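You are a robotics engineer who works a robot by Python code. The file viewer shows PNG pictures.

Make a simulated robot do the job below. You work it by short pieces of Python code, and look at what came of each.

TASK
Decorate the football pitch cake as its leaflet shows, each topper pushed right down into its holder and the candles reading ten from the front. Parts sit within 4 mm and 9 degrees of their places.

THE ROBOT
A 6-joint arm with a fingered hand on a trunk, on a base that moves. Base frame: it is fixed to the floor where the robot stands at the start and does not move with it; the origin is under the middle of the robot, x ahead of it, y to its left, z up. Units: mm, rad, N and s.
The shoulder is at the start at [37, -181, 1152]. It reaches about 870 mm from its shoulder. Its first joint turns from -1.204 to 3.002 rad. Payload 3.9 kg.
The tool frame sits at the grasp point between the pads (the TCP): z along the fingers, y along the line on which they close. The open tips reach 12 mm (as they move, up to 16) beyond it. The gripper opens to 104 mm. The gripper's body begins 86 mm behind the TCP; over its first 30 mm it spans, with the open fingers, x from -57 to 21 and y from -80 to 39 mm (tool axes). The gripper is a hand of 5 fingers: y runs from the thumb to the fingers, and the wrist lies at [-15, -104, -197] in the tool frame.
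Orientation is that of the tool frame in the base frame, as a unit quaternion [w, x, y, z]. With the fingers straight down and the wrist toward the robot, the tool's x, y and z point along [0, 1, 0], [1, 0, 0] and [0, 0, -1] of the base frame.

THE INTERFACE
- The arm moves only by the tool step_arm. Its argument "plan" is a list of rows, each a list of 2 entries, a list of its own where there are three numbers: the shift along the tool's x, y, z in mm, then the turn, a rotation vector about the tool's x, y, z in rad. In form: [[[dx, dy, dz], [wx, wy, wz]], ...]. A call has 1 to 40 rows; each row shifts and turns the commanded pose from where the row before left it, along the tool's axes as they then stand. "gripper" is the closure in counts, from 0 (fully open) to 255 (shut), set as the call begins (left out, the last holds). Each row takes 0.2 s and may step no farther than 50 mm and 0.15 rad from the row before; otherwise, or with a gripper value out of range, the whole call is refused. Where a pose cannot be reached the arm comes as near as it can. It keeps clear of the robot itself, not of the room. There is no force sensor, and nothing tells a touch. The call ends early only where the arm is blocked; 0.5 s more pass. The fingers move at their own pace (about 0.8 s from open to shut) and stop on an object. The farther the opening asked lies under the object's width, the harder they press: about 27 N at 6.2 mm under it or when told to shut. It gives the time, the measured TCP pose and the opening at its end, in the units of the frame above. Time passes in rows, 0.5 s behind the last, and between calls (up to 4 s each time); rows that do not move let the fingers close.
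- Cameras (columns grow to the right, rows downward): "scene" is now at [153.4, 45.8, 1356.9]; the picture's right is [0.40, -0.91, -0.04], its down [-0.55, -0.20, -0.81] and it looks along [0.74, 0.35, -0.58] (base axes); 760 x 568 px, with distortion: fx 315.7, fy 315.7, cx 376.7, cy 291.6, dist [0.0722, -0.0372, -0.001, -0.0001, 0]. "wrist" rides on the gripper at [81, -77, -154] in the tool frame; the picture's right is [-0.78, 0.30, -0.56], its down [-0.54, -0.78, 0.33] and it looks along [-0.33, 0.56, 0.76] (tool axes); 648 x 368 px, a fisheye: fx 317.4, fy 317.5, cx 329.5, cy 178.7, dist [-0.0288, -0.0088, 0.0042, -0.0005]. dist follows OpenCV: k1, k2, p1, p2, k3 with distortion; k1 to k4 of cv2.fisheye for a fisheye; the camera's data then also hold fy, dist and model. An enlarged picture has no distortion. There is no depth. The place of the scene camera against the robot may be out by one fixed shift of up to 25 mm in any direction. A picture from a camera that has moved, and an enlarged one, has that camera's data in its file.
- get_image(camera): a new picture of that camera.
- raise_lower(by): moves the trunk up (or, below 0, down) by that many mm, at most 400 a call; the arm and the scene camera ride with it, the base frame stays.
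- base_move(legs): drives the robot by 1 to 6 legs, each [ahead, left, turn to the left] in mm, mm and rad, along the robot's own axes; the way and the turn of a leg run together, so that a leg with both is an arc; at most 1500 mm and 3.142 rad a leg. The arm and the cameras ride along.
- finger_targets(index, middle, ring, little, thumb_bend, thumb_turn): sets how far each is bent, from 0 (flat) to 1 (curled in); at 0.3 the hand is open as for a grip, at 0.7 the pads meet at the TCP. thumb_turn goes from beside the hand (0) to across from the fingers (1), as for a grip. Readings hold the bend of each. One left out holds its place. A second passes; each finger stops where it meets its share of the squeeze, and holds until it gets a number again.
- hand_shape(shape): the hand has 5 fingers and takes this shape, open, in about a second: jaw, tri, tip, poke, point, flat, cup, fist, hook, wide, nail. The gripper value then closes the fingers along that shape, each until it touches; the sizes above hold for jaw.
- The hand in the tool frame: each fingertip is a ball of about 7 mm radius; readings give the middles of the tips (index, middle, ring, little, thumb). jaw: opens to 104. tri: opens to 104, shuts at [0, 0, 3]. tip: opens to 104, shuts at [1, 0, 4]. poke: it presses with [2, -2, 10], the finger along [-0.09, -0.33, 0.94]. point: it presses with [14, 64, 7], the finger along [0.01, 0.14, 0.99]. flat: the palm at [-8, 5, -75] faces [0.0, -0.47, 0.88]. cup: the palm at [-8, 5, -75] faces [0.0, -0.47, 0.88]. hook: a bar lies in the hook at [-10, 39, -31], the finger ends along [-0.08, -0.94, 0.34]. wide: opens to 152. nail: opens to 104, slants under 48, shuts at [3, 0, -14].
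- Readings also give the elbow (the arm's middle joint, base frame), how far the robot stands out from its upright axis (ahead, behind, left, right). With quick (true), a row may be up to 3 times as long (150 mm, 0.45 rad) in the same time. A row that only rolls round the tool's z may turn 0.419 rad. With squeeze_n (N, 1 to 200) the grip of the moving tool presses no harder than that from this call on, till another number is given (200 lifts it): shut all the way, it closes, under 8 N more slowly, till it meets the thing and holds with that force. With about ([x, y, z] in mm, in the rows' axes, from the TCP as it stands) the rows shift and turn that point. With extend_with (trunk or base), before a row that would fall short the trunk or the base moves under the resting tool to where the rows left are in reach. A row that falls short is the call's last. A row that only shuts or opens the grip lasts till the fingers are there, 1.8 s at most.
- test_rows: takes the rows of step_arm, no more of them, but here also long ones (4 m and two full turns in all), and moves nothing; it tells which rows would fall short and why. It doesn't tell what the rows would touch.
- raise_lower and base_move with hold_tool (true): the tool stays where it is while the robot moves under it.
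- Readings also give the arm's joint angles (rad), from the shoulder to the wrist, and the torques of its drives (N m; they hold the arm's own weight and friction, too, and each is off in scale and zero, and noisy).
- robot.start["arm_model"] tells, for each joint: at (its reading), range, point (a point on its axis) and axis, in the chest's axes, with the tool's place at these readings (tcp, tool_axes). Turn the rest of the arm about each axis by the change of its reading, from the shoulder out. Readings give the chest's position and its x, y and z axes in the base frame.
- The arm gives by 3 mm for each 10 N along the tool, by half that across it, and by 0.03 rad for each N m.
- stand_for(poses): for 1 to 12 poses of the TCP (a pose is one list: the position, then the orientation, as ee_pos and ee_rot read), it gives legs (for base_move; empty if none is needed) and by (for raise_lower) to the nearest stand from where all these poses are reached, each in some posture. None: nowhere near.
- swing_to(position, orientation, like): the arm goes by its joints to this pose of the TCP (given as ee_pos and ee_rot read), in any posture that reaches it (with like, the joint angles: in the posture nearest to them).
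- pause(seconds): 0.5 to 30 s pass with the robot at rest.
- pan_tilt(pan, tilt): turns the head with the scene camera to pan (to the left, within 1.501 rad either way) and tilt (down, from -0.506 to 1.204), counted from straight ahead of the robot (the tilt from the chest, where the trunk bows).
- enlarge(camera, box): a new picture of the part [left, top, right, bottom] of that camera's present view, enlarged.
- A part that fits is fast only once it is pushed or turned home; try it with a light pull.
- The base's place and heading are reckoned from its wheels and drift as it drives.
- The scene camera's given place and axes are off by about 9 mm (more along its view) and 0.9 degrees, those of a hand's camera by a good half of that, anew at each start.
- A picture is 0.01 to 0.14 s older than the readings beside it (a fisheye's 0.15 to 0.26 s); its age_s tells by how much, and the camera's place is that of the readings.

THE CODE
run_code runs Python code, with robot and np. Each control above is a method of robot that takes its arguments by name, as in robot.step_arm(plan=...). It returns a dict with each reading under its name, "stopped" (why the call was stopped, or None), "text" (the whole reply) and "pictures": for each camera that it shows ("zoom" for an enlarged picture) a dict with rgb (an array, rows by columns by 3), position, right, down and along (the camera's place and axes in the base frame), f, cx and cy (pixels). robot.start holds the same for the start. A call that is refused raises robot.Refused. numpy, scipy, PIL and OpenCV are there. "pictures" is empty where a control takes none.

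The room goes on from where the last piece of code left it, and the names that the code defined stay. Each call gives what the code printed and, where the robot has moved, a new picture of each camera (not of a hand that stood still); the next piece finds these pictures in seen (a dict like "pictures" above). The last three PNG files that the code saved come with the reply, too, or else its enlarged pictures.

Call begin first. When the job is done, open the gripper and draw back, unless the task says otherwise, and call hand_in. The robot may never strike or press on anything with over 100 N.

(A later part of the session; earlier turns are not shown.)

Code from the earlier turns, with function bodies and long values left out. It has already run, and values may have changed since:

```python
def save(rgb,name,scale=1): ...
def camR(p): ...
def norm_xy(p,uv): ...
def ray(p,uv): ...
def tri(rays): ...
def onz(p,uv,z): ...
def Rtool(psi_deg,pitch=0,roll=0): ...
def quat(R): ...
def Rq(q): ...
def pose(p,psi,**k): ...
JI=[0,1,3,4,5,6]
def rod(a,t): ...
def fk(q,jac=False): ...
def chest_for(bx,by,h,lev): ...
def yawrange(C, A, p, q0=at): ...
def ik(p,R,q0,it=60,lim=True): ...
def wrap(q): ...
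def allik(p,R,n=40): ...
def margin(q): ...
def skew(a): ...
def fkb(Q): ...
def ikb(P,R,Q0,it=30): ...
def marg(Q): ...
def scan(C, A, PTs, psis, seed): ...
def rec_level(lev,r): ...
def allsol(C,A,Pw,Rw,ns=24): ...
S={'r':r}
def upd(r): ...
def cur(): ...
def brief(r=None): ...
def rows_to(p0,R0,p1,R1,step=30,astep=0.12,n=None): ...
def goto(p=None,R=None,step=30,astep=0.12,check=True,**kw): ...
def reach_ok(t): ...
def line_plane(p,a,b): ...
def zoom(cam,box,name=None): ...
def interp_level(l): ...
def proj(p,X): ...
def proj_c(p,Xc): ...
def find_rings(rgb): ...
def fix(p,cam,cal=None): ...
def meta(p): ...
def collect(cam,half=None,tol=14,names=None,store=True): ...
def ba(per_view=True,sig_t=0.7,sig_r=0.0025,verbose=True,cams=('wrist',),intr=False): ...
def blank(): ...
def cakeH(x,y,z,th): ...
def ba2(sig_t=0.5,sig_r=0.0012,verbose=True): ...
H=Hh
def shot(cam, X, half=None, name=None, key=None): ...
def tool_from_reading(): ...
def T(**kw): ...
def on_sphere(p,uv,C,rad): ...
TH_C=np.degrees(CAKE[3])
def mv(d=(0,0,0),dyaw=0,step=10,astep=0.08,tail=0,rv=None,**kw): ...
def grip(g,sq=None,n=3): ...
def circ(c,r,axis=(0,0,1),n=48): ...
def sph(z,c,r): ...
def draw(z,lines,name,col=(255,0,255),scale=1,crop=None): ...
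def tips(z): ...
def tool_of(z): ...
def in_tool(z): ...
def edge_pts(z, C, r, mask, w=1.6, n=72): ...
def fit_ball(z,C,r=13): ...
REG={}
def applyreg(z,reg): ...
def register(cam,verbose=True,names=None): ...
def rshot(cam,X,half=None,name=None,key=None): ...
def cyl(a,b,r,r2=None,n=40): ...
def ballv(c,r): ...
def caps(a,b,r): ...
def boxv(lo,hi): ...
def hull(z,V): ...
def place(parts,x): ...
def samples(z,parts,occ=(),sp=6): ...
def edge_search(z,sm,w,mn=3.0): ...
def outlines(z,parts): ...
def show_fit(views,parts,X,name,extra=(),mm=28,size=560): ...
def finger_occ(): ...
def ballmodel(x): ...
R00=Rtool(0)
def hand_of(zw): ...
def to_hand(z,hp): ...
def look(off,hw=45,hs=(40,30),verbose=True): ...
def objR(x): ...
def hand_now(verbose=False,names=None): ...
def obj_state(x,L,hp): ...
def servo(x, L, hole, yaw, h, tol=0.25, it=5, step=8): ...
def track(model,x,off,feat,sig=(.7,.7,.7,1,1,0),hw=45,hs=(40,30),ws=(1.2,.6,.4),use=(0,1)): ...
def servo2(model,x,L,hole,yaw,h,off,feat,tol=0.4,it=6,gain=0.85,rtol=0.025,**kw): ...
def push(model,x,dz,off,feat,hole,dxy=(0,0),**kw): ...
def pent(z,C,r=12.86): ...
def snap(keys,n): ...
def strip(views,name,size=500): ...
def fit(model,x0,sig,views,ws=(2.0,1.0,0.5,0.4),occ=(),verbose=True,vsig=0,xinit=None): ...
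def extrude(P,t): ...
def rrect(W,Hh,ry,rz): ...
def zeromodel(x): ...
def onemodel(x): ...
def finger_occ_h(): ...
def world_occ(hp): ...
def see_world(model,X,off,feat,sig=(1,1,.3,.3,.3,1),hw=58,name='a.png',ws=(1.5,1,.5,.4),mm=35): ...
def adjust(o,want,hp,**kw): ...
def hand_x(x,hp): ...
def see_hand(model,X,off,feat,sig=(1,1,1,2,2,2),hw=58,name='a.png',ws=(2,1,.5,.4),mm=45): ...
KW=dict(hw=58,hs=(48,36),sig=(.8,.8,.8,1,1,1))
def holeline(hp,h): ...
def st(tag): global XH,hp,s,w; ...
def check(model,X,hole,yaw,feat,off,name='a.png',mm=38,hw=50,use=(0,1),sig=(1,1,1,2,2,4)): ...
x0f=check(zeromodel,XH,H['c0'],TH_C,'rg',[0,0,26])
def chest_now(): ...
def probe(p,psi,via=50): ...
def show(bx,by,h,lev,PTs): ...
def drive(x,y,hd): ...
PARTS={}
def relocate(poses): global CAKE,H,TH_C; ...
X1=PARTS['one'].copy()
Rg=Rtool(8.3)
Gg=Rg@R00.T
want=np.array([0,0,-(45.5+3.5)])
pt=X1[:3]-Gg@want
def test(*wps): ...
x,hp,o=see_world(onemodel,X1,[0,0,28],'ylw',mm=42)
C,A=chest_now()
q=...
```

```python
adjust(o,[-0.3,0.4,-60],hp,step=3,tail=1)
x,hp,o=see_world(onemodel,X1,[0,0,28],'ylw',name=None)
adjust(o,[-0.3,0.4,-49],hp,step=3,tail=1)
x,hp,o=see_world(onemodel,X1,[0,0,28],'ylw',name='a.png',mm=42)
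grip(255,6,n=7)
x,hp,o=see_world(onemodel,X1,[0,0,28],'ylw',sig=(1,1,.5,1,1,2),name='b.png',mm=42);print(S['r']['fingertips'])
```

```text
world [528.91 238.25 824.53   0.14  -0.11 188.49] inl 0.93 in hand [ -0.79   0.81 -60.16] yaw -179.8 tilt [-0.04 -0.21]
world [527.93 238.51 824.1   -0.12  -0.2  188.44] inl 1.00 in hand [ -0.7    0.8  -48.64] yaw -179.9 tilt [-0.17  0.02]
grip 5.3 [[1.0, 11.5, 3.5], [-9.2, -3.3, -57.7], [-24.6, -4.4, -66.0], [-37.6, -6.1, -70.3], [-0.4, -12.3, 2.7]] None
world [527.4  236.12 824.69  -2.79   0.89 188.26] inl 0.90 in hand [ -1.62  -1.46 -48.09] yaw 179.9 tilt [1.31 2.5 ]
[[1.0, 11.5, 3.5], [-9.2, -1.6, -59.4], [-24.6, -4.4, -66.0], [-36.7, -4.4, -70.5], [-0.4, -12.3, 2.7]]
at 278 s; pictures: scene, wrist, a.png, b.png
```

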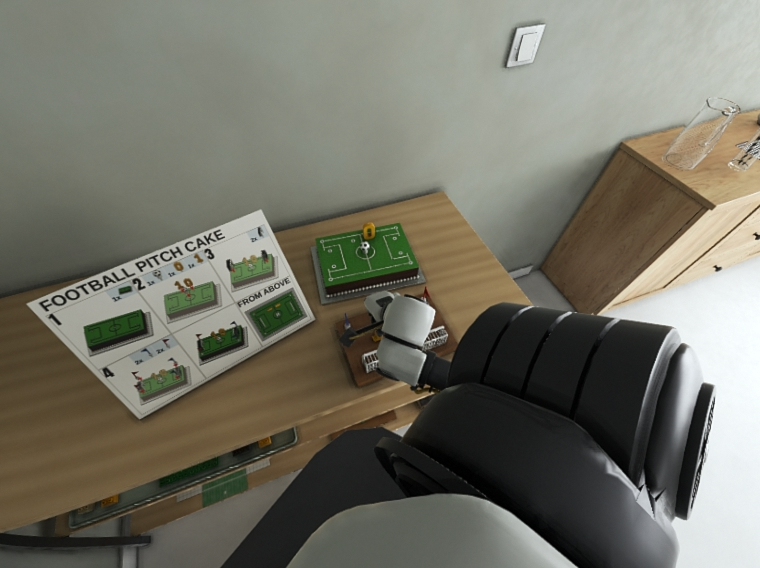

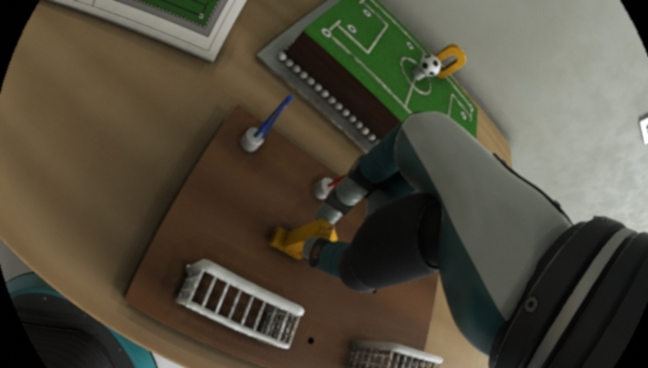

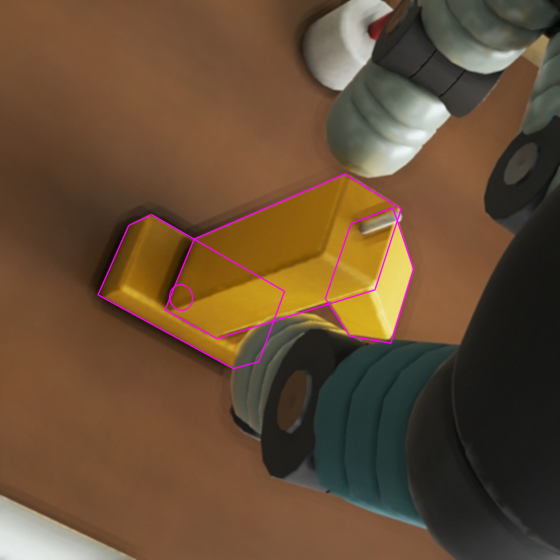

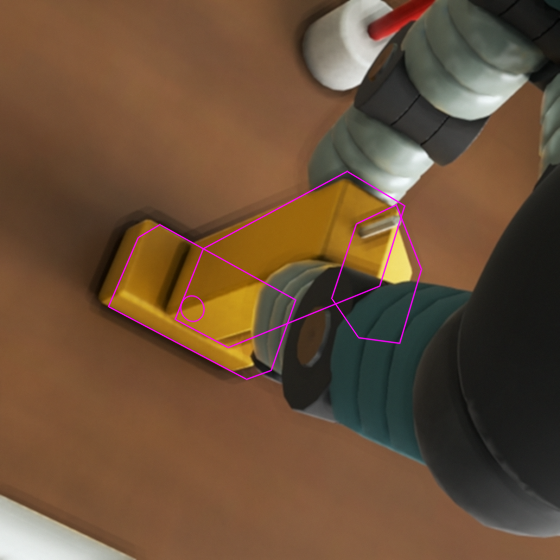

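```python
def hand_avg():
    z=fix(meta(robot.get_image(camera='wrist')['pictures']['wrist']),'wrist');p,G=hand_of(z);return (p+cur()[0])/2,G
P1=np.array([528.4,238.0,824.6]);pt=hand_avg()[0];print(pt)
pt[:2]=P1[:2]
xx=X1.copy();xx[:3]=P1;xx[5]=185
for k in range(4):
    p,G=hand_avg();e=(pt-p)*0.7
    mv(e,dyaw=28,astep=0.04,tail=2);brief()
    xx[5]+=28;xx[:3]=P1;xx[3:5]=0
    xx,hp,o=see_world(onemodel,xx,[0,0,24],'ylw',sig=(1,1,.5,1,1,4),name='abcd'[k]+'.png',mm=45,ws=(2.5,2,1,.5,.4))
```

```text
[529.23 238.   873.49]
t 280.8 pos [528.6, 237.8, 874.4] psi 36.3 z [   0.     0.9 -100. ] open 5.2 q [-0.731, 0.812, 0.0, 2.164, 0.192, -0.742, 0.674] stop None
world [527.91 237.38 825.02  -0.91  -0.31 217.01] inl 0.99 in hand [ -0.71  -1.37 -50.46] yaw -179.2 tilt [0.63 1.23]
t 284.4 pos [529.2, 237.2, 874.2] psi 64.0 z [   0.1    0.4 -100. ] open 5.2 q [-0.805, 1.131, 0.0, 2.112, 0.66, -0.445, 0.185] stop None
world [526.89 237.71 823.87  -0.04   0.21 242.48] inl 0.98 in hand [ -1.3    0.29 -48.58] yaw 178.5 tilt [ 0.37 -0.01]
t 288.0 pos [529.3, 237.4, 874.5] psi 92.3 z [  -1.     0.6 -100. ] open 5.2 q [-0.634, 1.246, 0.0, 2.028, 1.515, -0.614, -0.824] stop None
world [528.8  239.16 824.35  -0.34  -0.12 270.57] inl 0.99 in hand [ -1.43  -0.38 -49.08] yaw 178.4 tilt [0.74 0.64]
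t 291.6 pos [527.9, 238.7, 873.3] psi 120.1 z [  -0.8   -0.  -100. ] open 6.8 q [-0.319, 1.016, 0.0, 1.883, 1.588, -1.225, -1.337] stop None
world [529.15 238.43 824.5   -0.28  -0.06 300.88] inl 0.98 in hand [ -2.22  -0.07 -48.1 ] yaw -179.2 tilt [0.4  0.34]
at 292 s; pictures: scene, wrist, b.png, c.png, d.png
```

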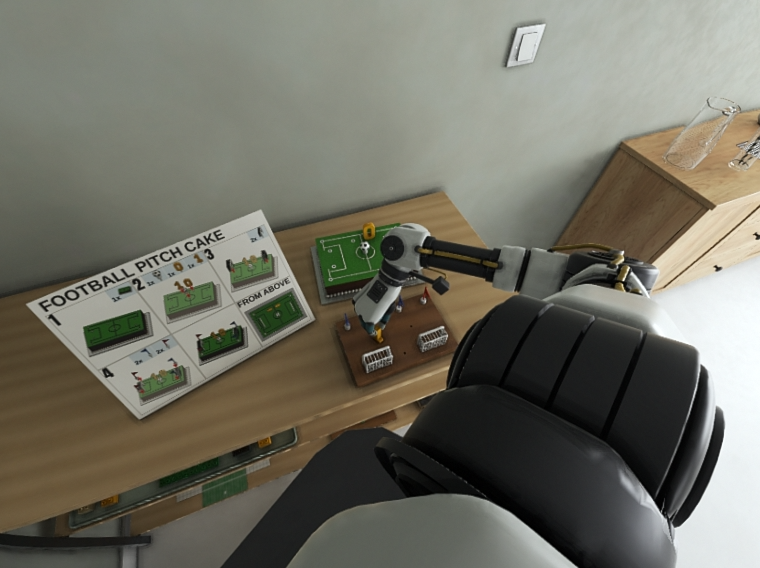

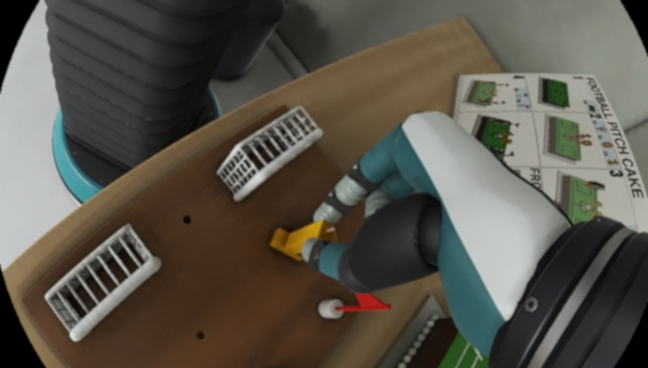

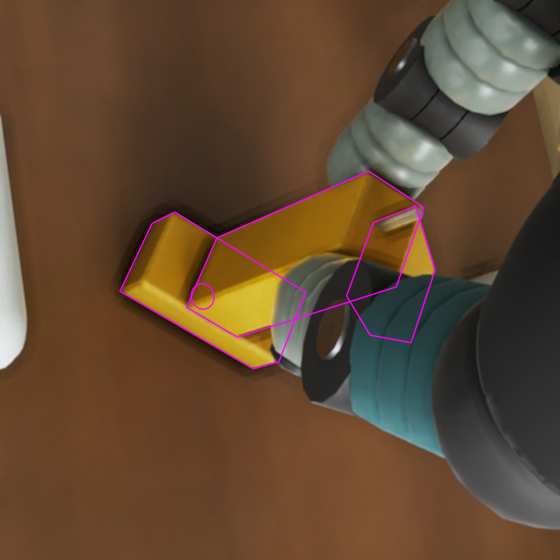

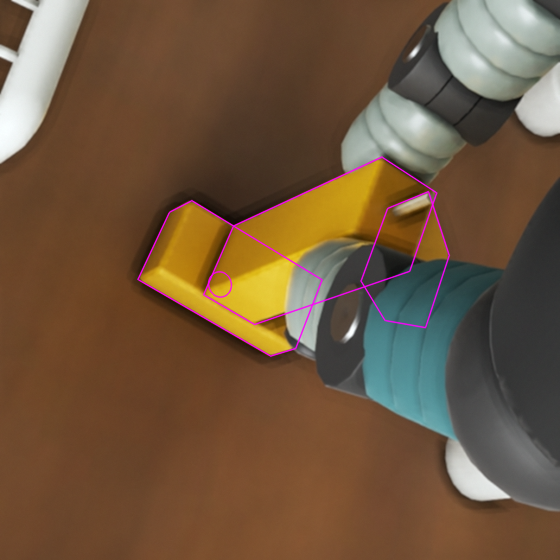

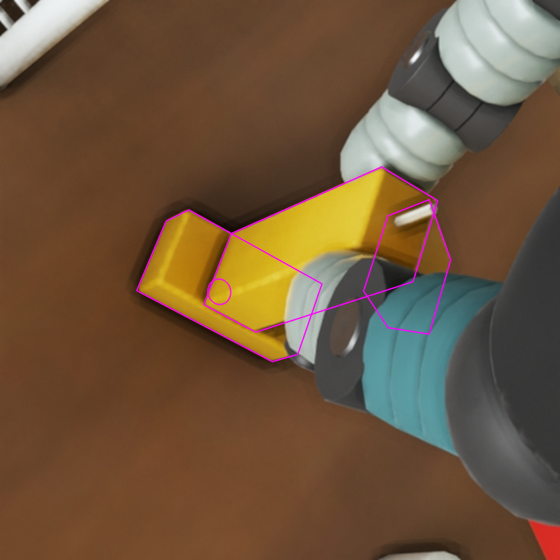

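```python
grip(205,n=4)
p,R=cur();test((p+[0,0,35],120,3),((580,290,930),120,3),((600,310,930),60,6),((560,260,925),0,6),((528,238,915),-59,6))
```

```text
grip 21.9 [[0.0, 18.1, 3.4], [-7.9, -3.4, -48.8], [-25.3, -7.0, -54.4], [-35.5, -8.3, -62.6], [-0.1, -18.8, 3.5]] None
every row is in reach
at 294 s; pictures: scene, wrist
```

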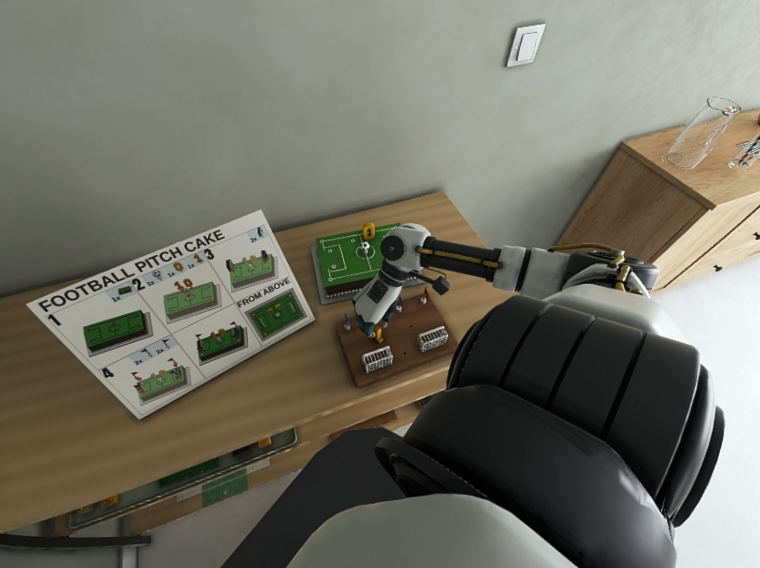

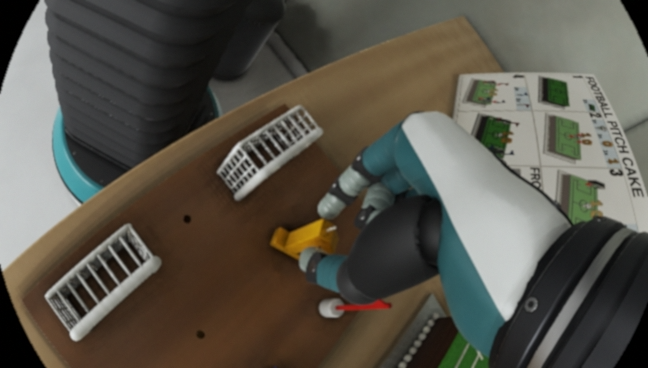

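```python
mv([0,0,38],step=6)
goto((580,290,930),Rtool(120),step=20);goto((600,310,930),Rtool(60),step=20,astep=0.1);goto((560,260,925),Rtool(0),step=20,astep=0.1)
goto((528.4,238,918),Rtool(-59),step=15,astep=0.1);upd(robot.pause(seconds=0.5))
goto((528.4,238,897),Rtool(-59),step=8);brief()
xx[:3]=P1;xx[3:5]=0
xx,hp,o=see_world(onemodel,xx,[0,0,28],'ylw',sig=(1,1,.3,.5,.5,4),mm=45,ws=(2.5,2,1,.5,.4));print(S['r']['fingertips'])
```

```text
t 306.9 pos [528.1, 240.2, 895.5] psi -59.1 z [  -0.2    0.6 -100. ] open 21.9 q [-0.168, 0.068, 0.0, 1.983, -0.597, -1.847, 1.534] stop None
world [527.95 237.63 823.63   0.24  -0.03 300.82] inl 0.92 in hand [  1.11   0.38 -71.09] yaw -0.1 tilt [-0.09  0.1 ]
[[0.0, 18.1, 3.4], [-7.9, -3.4, -48.8], [-25.3, -7.0, -54.4], [-35.5, -8.3, -62.6], [-0.1, -18.8, 3.5]]
at 307 s; pictures: scene, wrist, a.png
```

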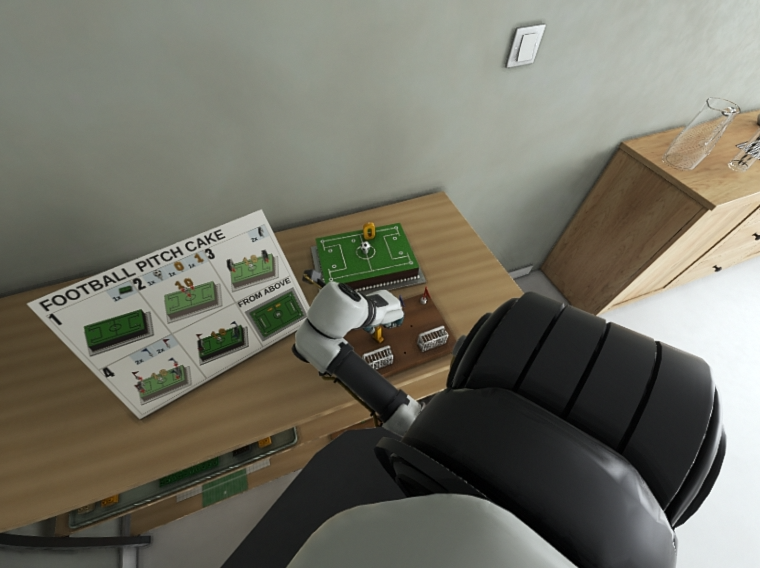

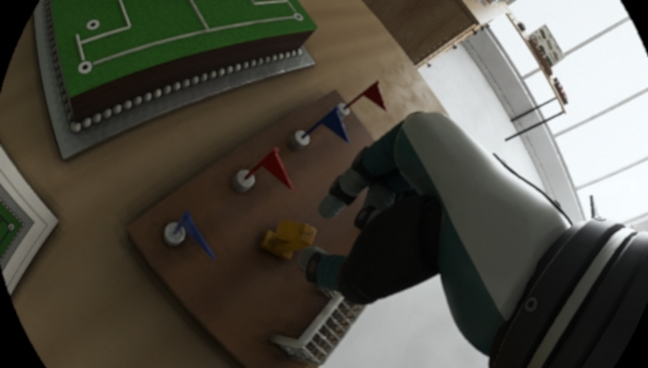

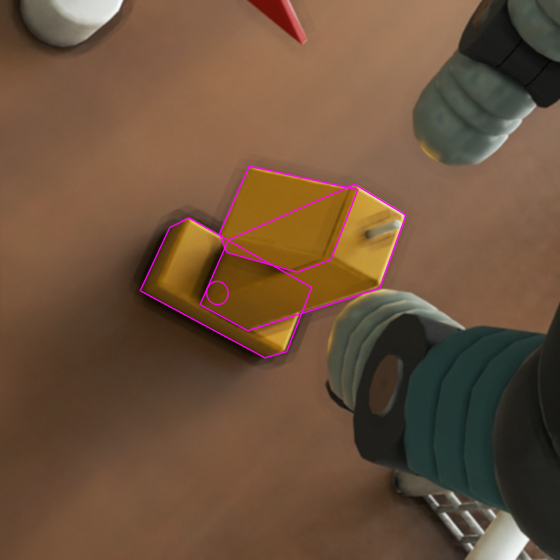

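```python
adjust(o,[-0.5,0.0,-58],hp,step=3,tail=1)
xx[:3]=P1;xx[3:5]=0;xx,hp,o=see_world(onemodel,xx,[0,0,28],'ylw',name=None)
adjust(o,[-0.5,0.0,-47],hp,step=3,tail=1)
xx[:3]=P1;xx[3:5]=0;xx,hp,o=see_world(onemodel,xx,[0,0,28],'ylw',name=None)
if np.abs(o[:2]-[-0.5,0]).max()>0.9:
    adjust((o+np.array([-0.5,0,-47])*0.3)/1.3,[-0.5,0.0,-47],hp,step=3,tail=1);xx[:3]=P1;xx,hp,o=see_world(onemodel,xx,[0,0,28],'ylw',name=None)
grip(255,14,n=6)
xx,hp,o=see_world(onemodel,xx,[0,0,28],'ylw',sig=(1,1,.5,1,1,4),name='a.png',mm=42,ws=(2.5,2,1,.5,.4));print(S['r']['fingertips'])
XH=hand_x(xx,hp);XH[16]=17
mv([0,0,24],step=3,tail=1)
XH=see_hand(onemodel,XH,[0,0,-25],'ylw',name='b.png')
```

```text
world [527.64 238.15 824.48   0.28  -0.06 300.79] inl 0.98 in hand [  0.06  -0.1  -59.92] yaw -0.1 tilt [-0.01  0.06]
world [528.54 238.09 823.73   0.15   0.08 300.86] inl 0.97 in hand [ -0.4    0.31 -45.21] yaw 0.0 tilt [-0.13  0.21]
grip 9.6 [[0.9, 9.2, 3.9], [-8.2, -2.8, -57.5], [-24.9, -5.8, -64.2], [-37.0, -5.5, -70.2], [-0.6, -13.8, 1.2]] None
world [528.49 238.1  824.26  -2.22  -1.14 303.47] inl 0.98 in hand [ -0.88  -0.18 -44.44] yaw 2.7 tilt [-2.73  0.38]
[[0.9, 9.2, 3.9], [-8.2, -2.8, -57.5], [-24.9, -5.8, -64.2], [-37.0, -5.5, -70.2], [-0.6, -13.8, 1.2]]
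hand [ -2.58  -0.27 -44.33  -0.62  -0.33   2.69] inl 0.97
at 316 s; pictures: scene, wrist, a.png, b.png
```

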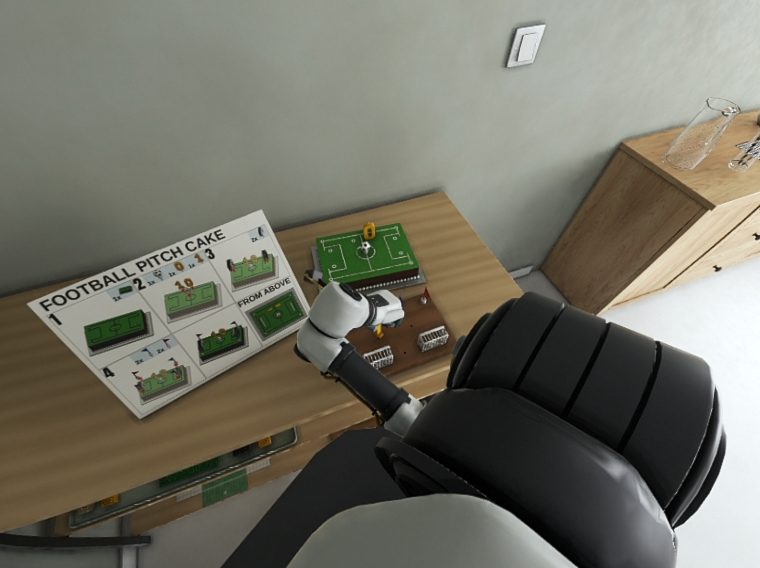

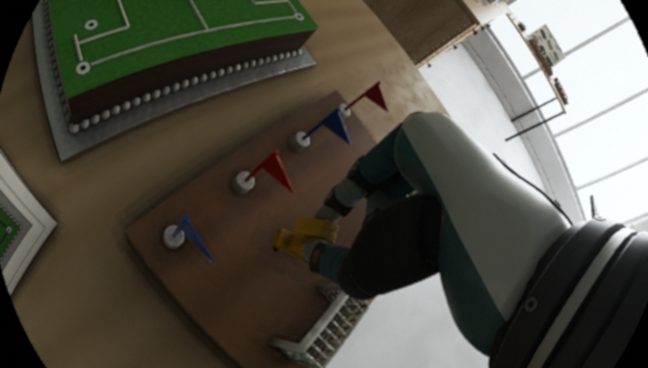

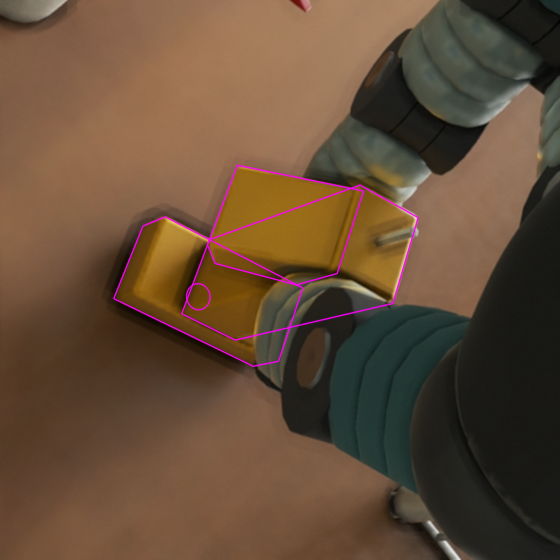

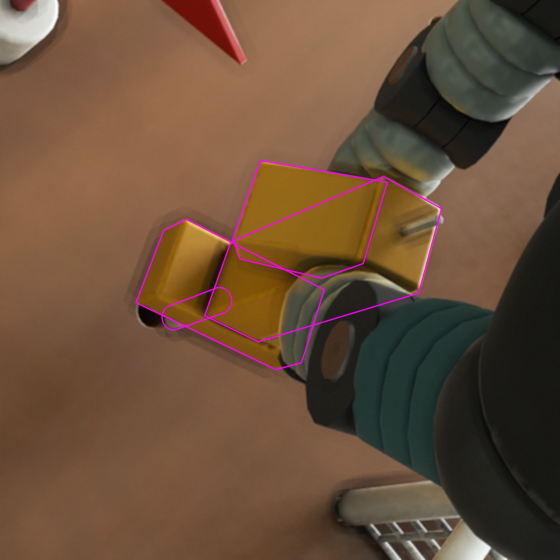

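```python
test(((528,238,962),-55,3),((600,255,970),-20,5),((720,262,975),0,6))
goto((528,238,962),Rtool(-55),step=15);goto((600,255,970),Rtool(-20),step=20,astep=0.1);goto((735,262,975),Rtool(-1),step=20,astep=0.1)
r=upd(robot.raise_lower(by=-60,hold_tool=True));brief()
goto([H['c1'][0],H['c1'][1]+10,975],Rtool(-1),step=20)
goto([H['c1'][0],H['c1'][1]+10,935],Rtool(-1),step=15);brief()
XH=see_hand(onemodel,XH,[0,0,-25],'rg',name=None)
OFF=[0,0,-32]
XH,w,s,hp=track(onemodel,XH,OFF,'rg',**KW);print(XH[:6],S['inl'],S['sd'][:6],REG)
show_fit([w,s],onemodel(XH),OFF,'a.png',mm=42,size=640)
```

```text
every row is in reach
t 323.2 pos [735.9, 263.1, 975.9] psi -1.3 z [  -0.1   -0.1 -100. ] open 8.9 q [0.187, 0.7, 0.0, 1.908, 0.274, -1.564, 0.799] stop None
t 326.4 pos [839.1, 248.8, 935.2] psi -0.8 z [   0.1    0.4 -100. ] open 8.9 q [0.464, 0.607, 0.0, 1.374, 0.232, -1.295, 0.548] stop None
hand [ -2.84   0.6  -44.13  -0.3   -0.26   0.62] inl 0.96
[ -2.52   0.25 -45.18  -0.12   0.17   0.52] 0.9393939393939394 [0.05 0.04 0.1  0.06 0.15 0.15] {'wrist': array([-0.41, -0.9 ,  1.77, -0.  ,  0.  , -0.  ]), 'scene': array([-0.36, -0.15,  0.06, -0.  , -0.  , -0.  ])}
at 327 s; pictures: scene, wrist, a.png
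```

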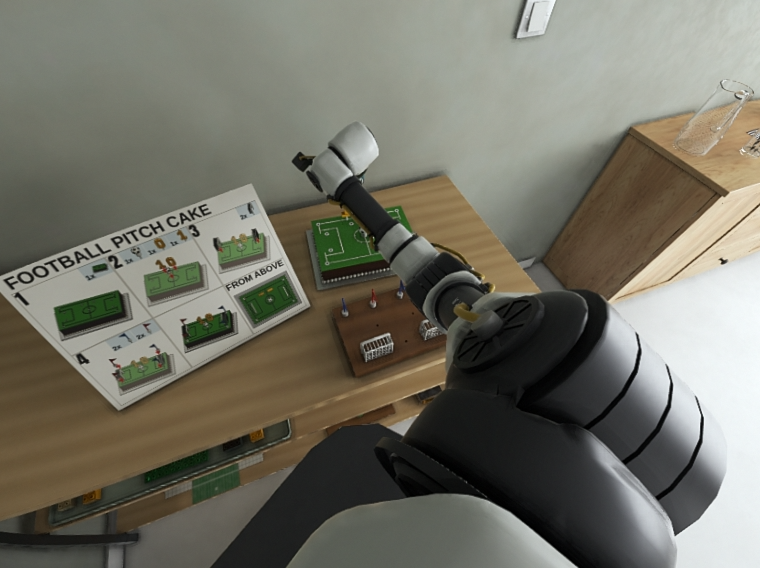

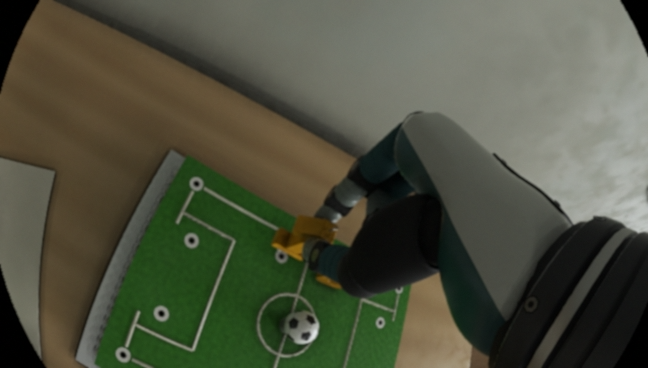

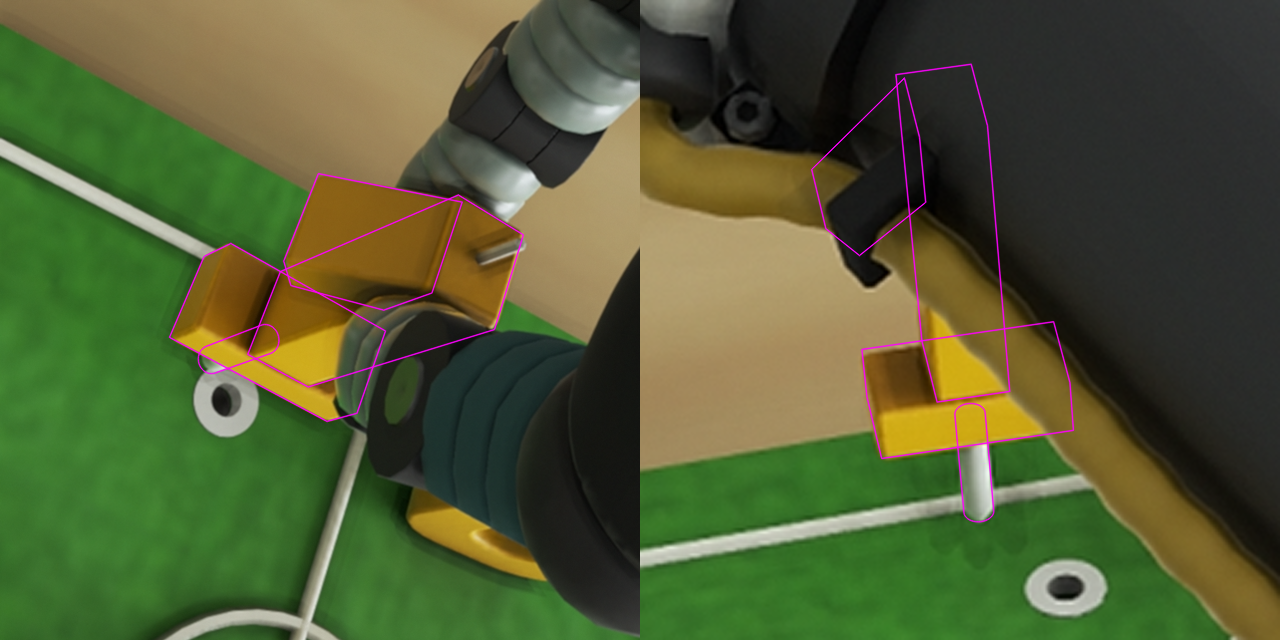

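```python
ok,XH,w,s,hp=servo2(onemodel,XH,17.6,H['c1'],TH_C,6,OFF,'rg',tol=1.2,it=2,rtol=0.035,**KW)
ok,XH,w,s,hp=servo2(onemodel,XH,17.6,H['c1'],TH_C,1.6,OFF,'rg',tol=0.6,it=8,gain=0.6,rtol=0.05,**KW)
show_fit([w,s],onemodel(XH),[0,0,-46],'a.png',mm=28,extra=[holeline(hp,H['c1'])])
if ok:
    z0=hp[0][2];mv([0,0,-6],step=1.5,tail=1);XH[16]=12
    XH,w,s,hp=track(onemodel,XH,OFF,'rg',**KW);o,Ro,tip=obj_state(XH,17.6,hp);print('hand dz',hp[0][2]-z0,'x',XH[:6],'tip',tip-H['c1'],'axis',Ro[:,2]*57.3)
    show_fit([w,s],onemodel(XH),[0,0,-46],'b.png',mm=28,extra=[holeline(hp,H['c1'])])
```

```text
tip err [  1.52 -11.04 -10.58] rot err [-0.16 -0.24  1.96] x [ -2.49   0.21 -45.29  -0.12   0.33   0.5 ]
 tip err [ 0.63 -0.37 -0.6 ] rot err [-0.13 -0.08 -0.16] x [ -2.47   0.25 -45.36  -0.07   0.54   0.72]
 tip err [ 0.6  -0.42 -5.04] rot err [-0.18 -0.13 -0.18] x [ -2.47   0.27 -45.38  -0.02   0.59   0.75]
 tip err [ 0.17 -0.37  0.11] rot err [-0.18  0.03 -0.02] x [ -2.5    0.25 -45.33  -0.03   0.36   0.6 ]
hand dz -6.65589088110039 x [ -2.67   0.32 -44.98  -0.28   0.6    1.63] tip [-0.73  0.94 -4.81] axis [ 0.2  0.1 57.3]
at 333 s; pictures: scene, wrist, a.png, b.png
```

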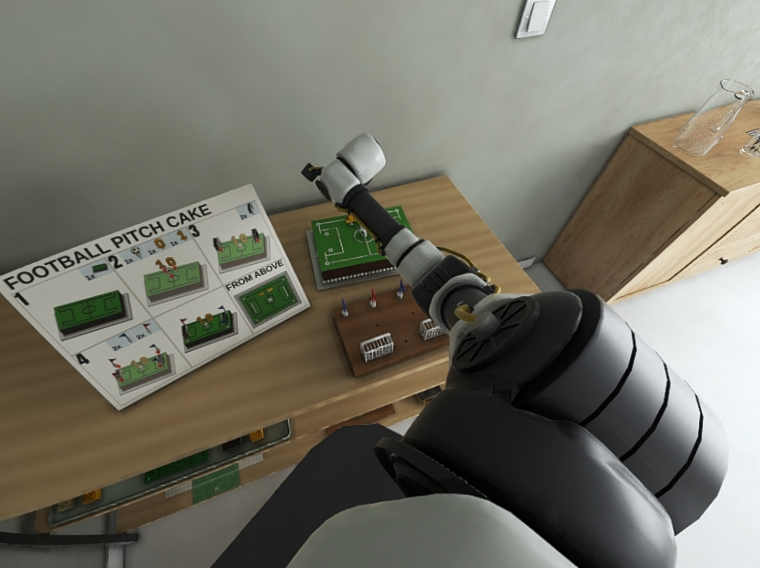

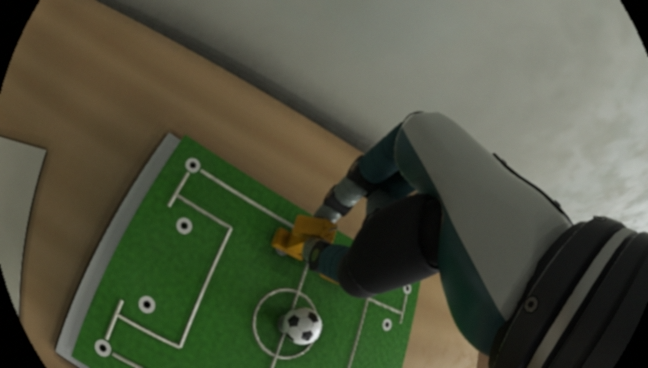

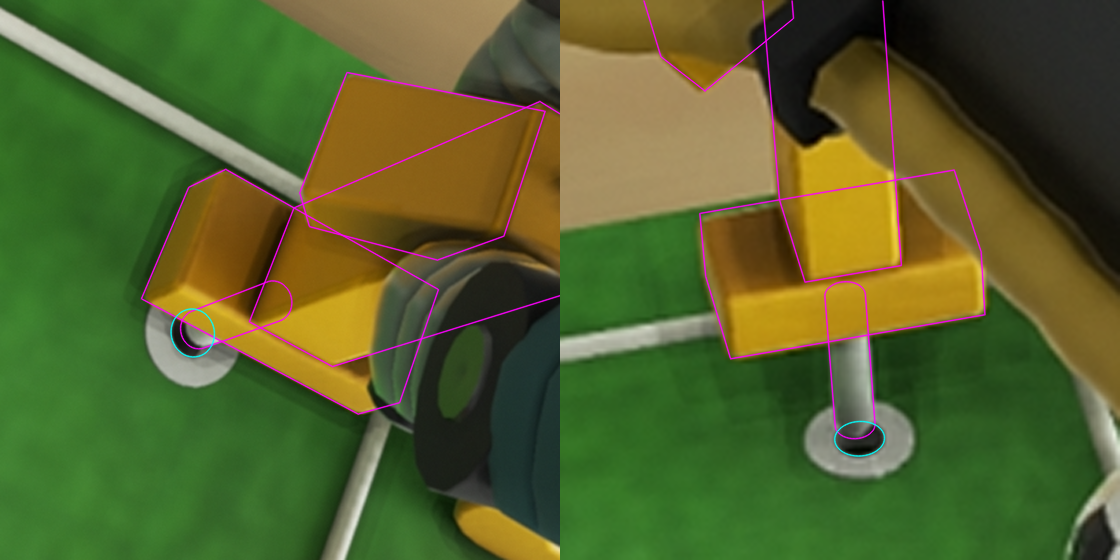

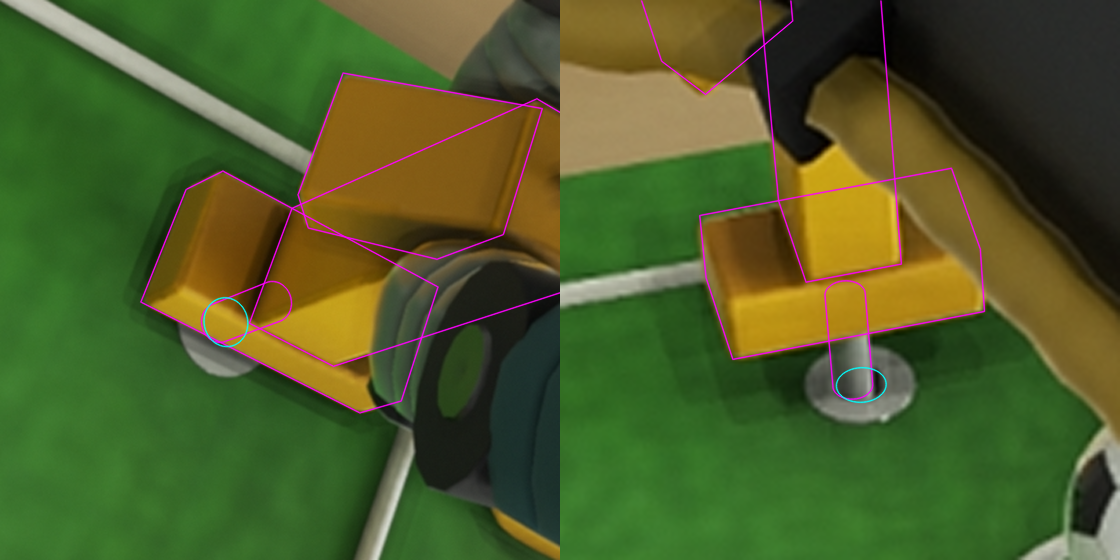

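```python
XH[16]=0.1
def seat(model,XH,hp,hole,off,feat,extra=3.5,**kw):
    over=0
    for i in range(10):
        o,Ro,_=obj_state(XH,0,hp);hgt=o[2]-hole[2];e=np.clip((hole-o)[:2]*0.5,-.5,.5)
        dz=min(5,max(hgt,0)+0.3) if hgt>0.8 else 1.8
        if hgt<=0.8:
            if over>=extra:break
            over+=dz
        XH,w,s,hp=push(model,XH,dz,off,feat,hole,dxy=e,**kw)
        if hgt>0.8 and obj_state(XH,0,hp)[0][2]-hole[2]>hgt-0.25*dz and dz>3: print('not sinking');break
    return XH,w,s,hp
XH,w,s,hp=seat(onemodel,XH,hp,H['c1'],OFF,'rg',**KW)
show_fit([w,s],onemodel(XH),[0,0,-38],'b.png',mm=32,extra=[holeline(hp,H['c1'])])
```

```text
cmd -5 hand z 908.87 x [ -2.71   0.73 -44.96   0.18   0.63   1.65] base [-0.15  0.06  7.63] axis [ 0.15 -0.37] yaw 2.7 tq [12.44, 8.74, -1.02, 7.15]
cmd -5 hand z 904.44 x [ -3.27   0.81 -44.56  -0.05   2.19   0.66] base [-0.66  0.42  3.6 ] axis [ 1.72 -0.1 ] yaw 1.7 tq [12.63, 10.07, -1.08, 6.96]
cmd -3.896900377521365 hand z 901.14 x [ -3.18   0.68 -44.58  -0.11   2.38   0.61] base [-0.5   0.39  0.28] axis [ 1.86 -0.04] yaw 1.6 tq [11.56, 9.09, -1.18, 6.51]
cmd -1.8 hand z 900.89 x [ -3.33   0.83 -44.31  -0.04   2.55   0.55] base [-0.44 -0.31  0.31] axis [ 1.97 -0.18] yaw 1.6 tq [10.93, 9.25, -1.4, 5.62]
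cmd -1.8 hand z 900.62 x [ -2.76   0.69 -44.22  -0.09   1.34   0.66] base [-0.42 -0.37  0.12] axis [ 0.69 -0.11] yaw 1.7 tq [10.22, 8.08, -1.5, 5.39]
at 341 s; pictures: scene, wrist, b.png
```

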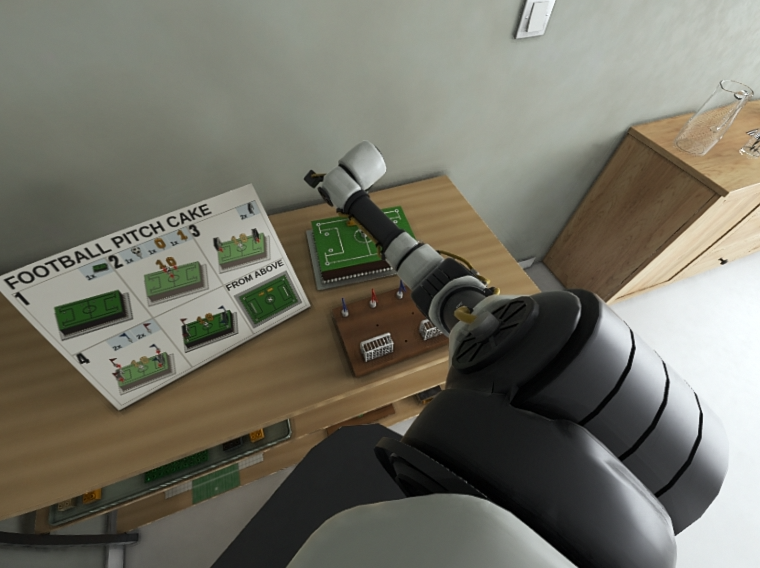

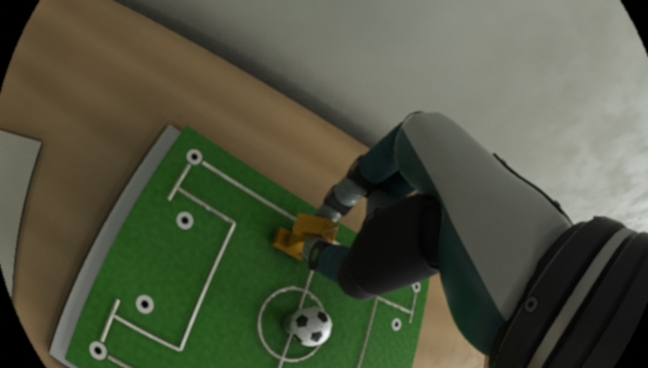

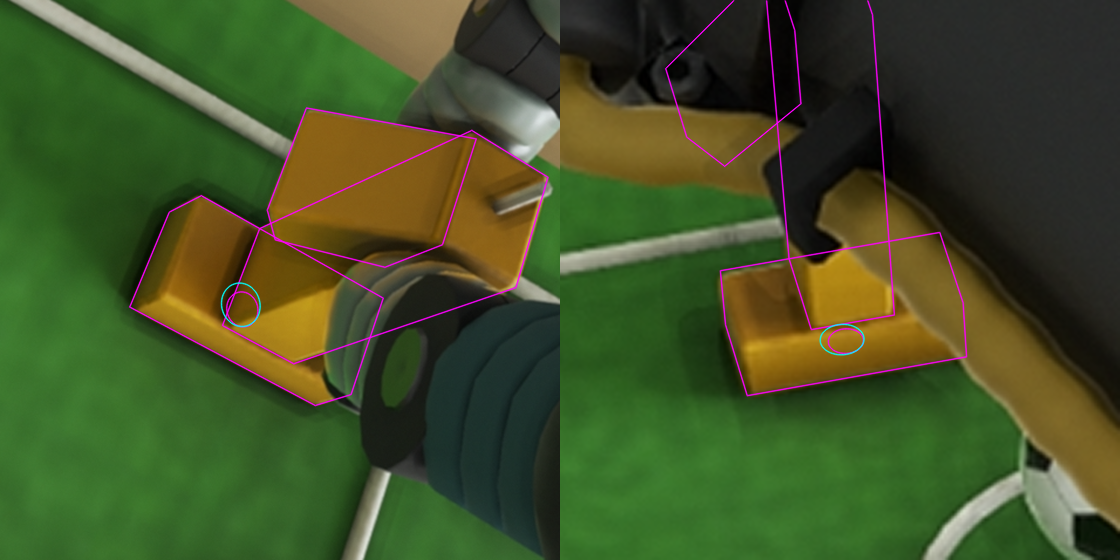

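```python
mv([0,0,2],step=1,tail=1)
grip(195,n=3)
mv([0,0,55],step=8,tail=1)
goto([790,250,975],Rtool(40),step=20)
x1f=check(onemodel,XH,H['c1'],TH_C,'rg',[0,0,26])
x0f=check(zeromodel,x0f,H['c0'],TH_C,'rg',[0,0,26],name=None or 'b.png',use=(1,))
rshot('scene',H['ctr']+[20,0,20],None,'c.png');
```

```text
grip 25.2 [[0.4, 18.9, 3.8], [-8.6, -4.4, -47.0], [-25.2, -7.0, -55.8], [-36.0, -8.3, -62.6], [-0.6, -20.7, 3.3]] None
reg wrist ['FL', 'BL', 'gLB', 'BR', 'gRB', 'gLF'] [-0.46 -0.24  0.93] [-0.11 -0.02  0.06] res 0.29
reg scene ['gLB', 'gLF', 'FL', 'gRB', 'gRF', 'FR'] [-0.21 -0.2   0.24] [-0.01  0.   -0.02] res 0.27
offset [-0.3  -0.44 -0.1 ] tilt [0.32 0.8 ] yaw err 0.9 inl 0.98
reg wrist ['FL', 'BL', 'gLB', 'BR', 'gRB', 'gLF'] [-0.43 -0.25  1.06] [-0.11 -0.02  0.02] res 0.30
reg scene ['gLB', 'gLF', 'FL', 'gRB', 'gRF', 'FR'] [-0.23 -0.19  0.25] [-0.01 -0.   -0.02] res 0.26
offset [-0.63  0.72  0.63] tilt [0.39 0.19] yaw err 1.3 inl 1.00
at 347 s; pictures: scene, wrist, a.png, b.png, c.png
```

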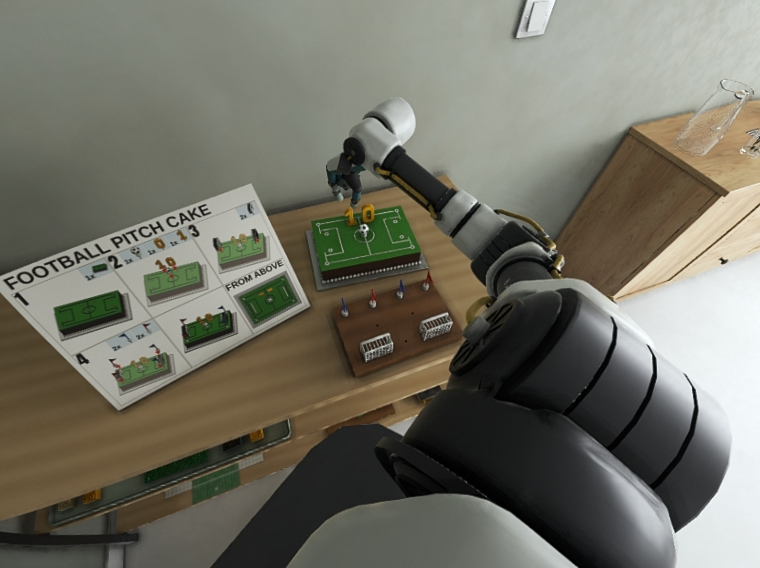

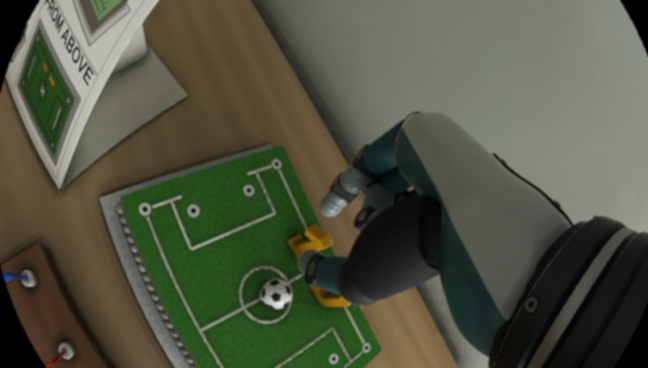

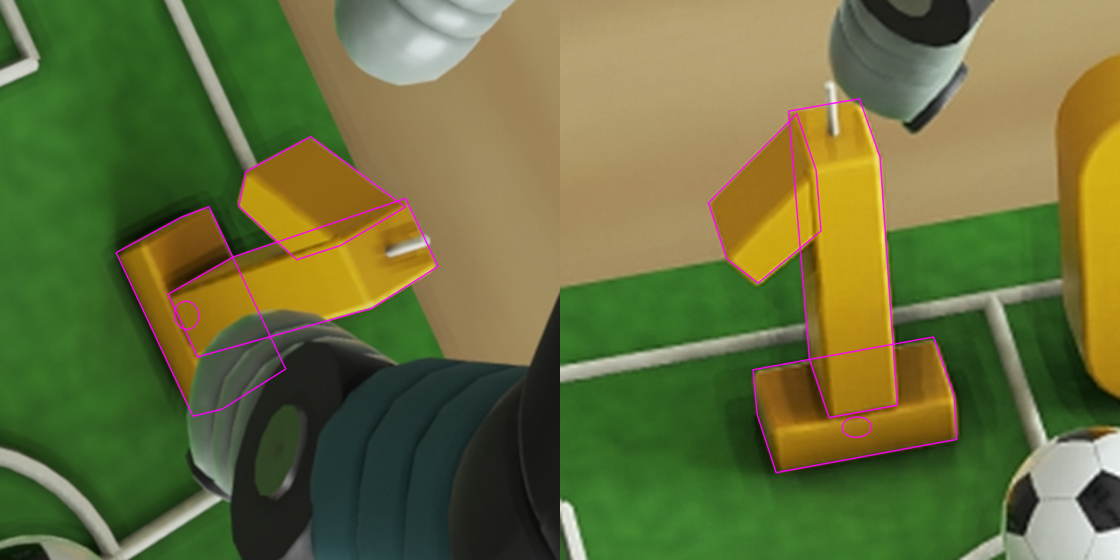

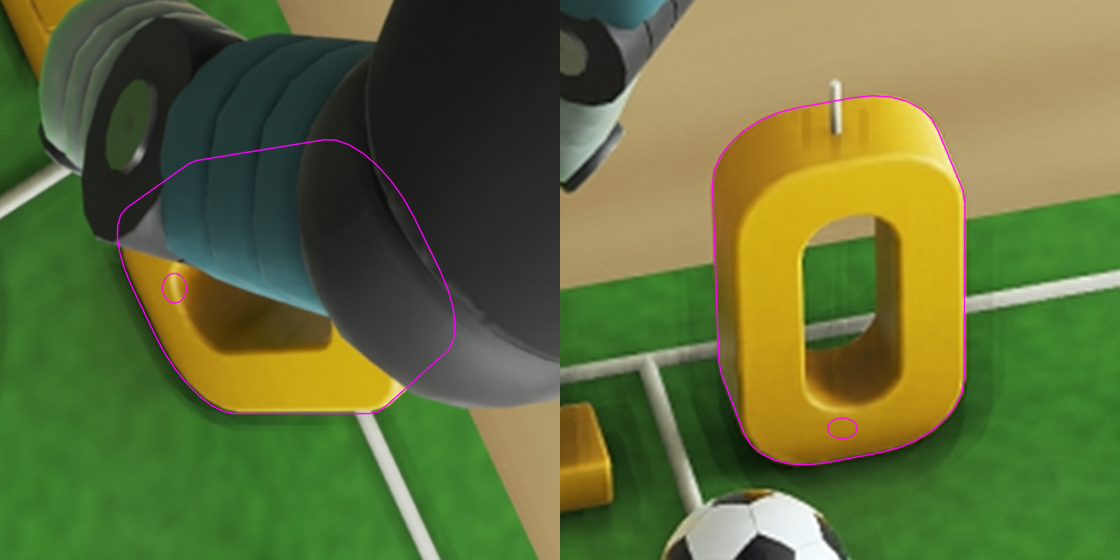

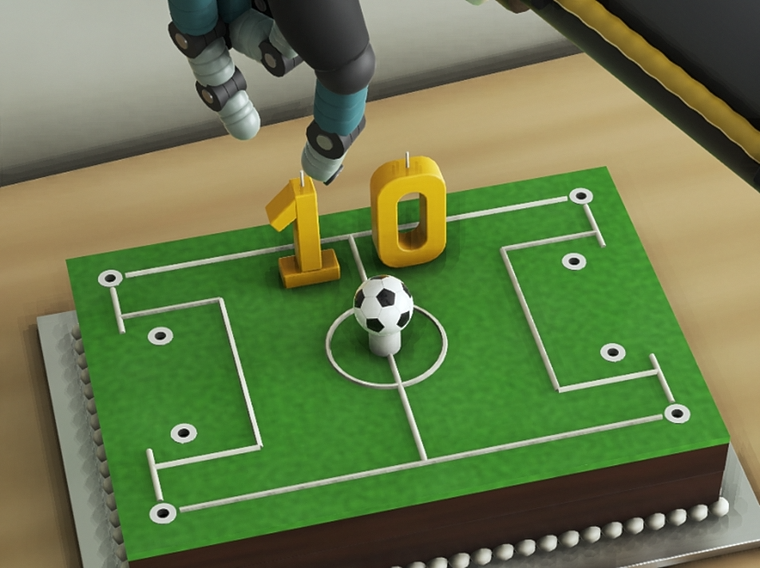

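```python
r=upd(robot.raise_lower(by=60,hold_tool=True))
G1=(PARTS['F_g1 frontL']+PARTS['F_g1 frontR'])/2;G1[2]=824.6
G2=(PARTS['F_g2 frontL']+PARTS['F_g2 frontR'])/2;G2[2]=824.6
print(G1,G2)
GV=[]
c=G1+[-11,-1.5,21]
GV.append(shot('scene',c,(40,30)))
goto((680,300,950),Rtool(70),step=25)
test(((560,310,925),100,6),((480,290,910),110,4))
goto((560,310,925),Rtool(100),step=25);upd(robot.pause(seconds=0.5))
GV.append(shot('wrist',c,62))
goto((480,290,910),Rtool(110),step=15);upd(robot.pause(seconds=0.5))
GV.append(shot('wrist',c,62))
strip(GV,'a.png',600)
```

```text
[475.86 253.78 824.6 ] [496.28 116.32 824.6 ]
every row is in reach
at 356 s; pictures: scene, wrist, a.png
```

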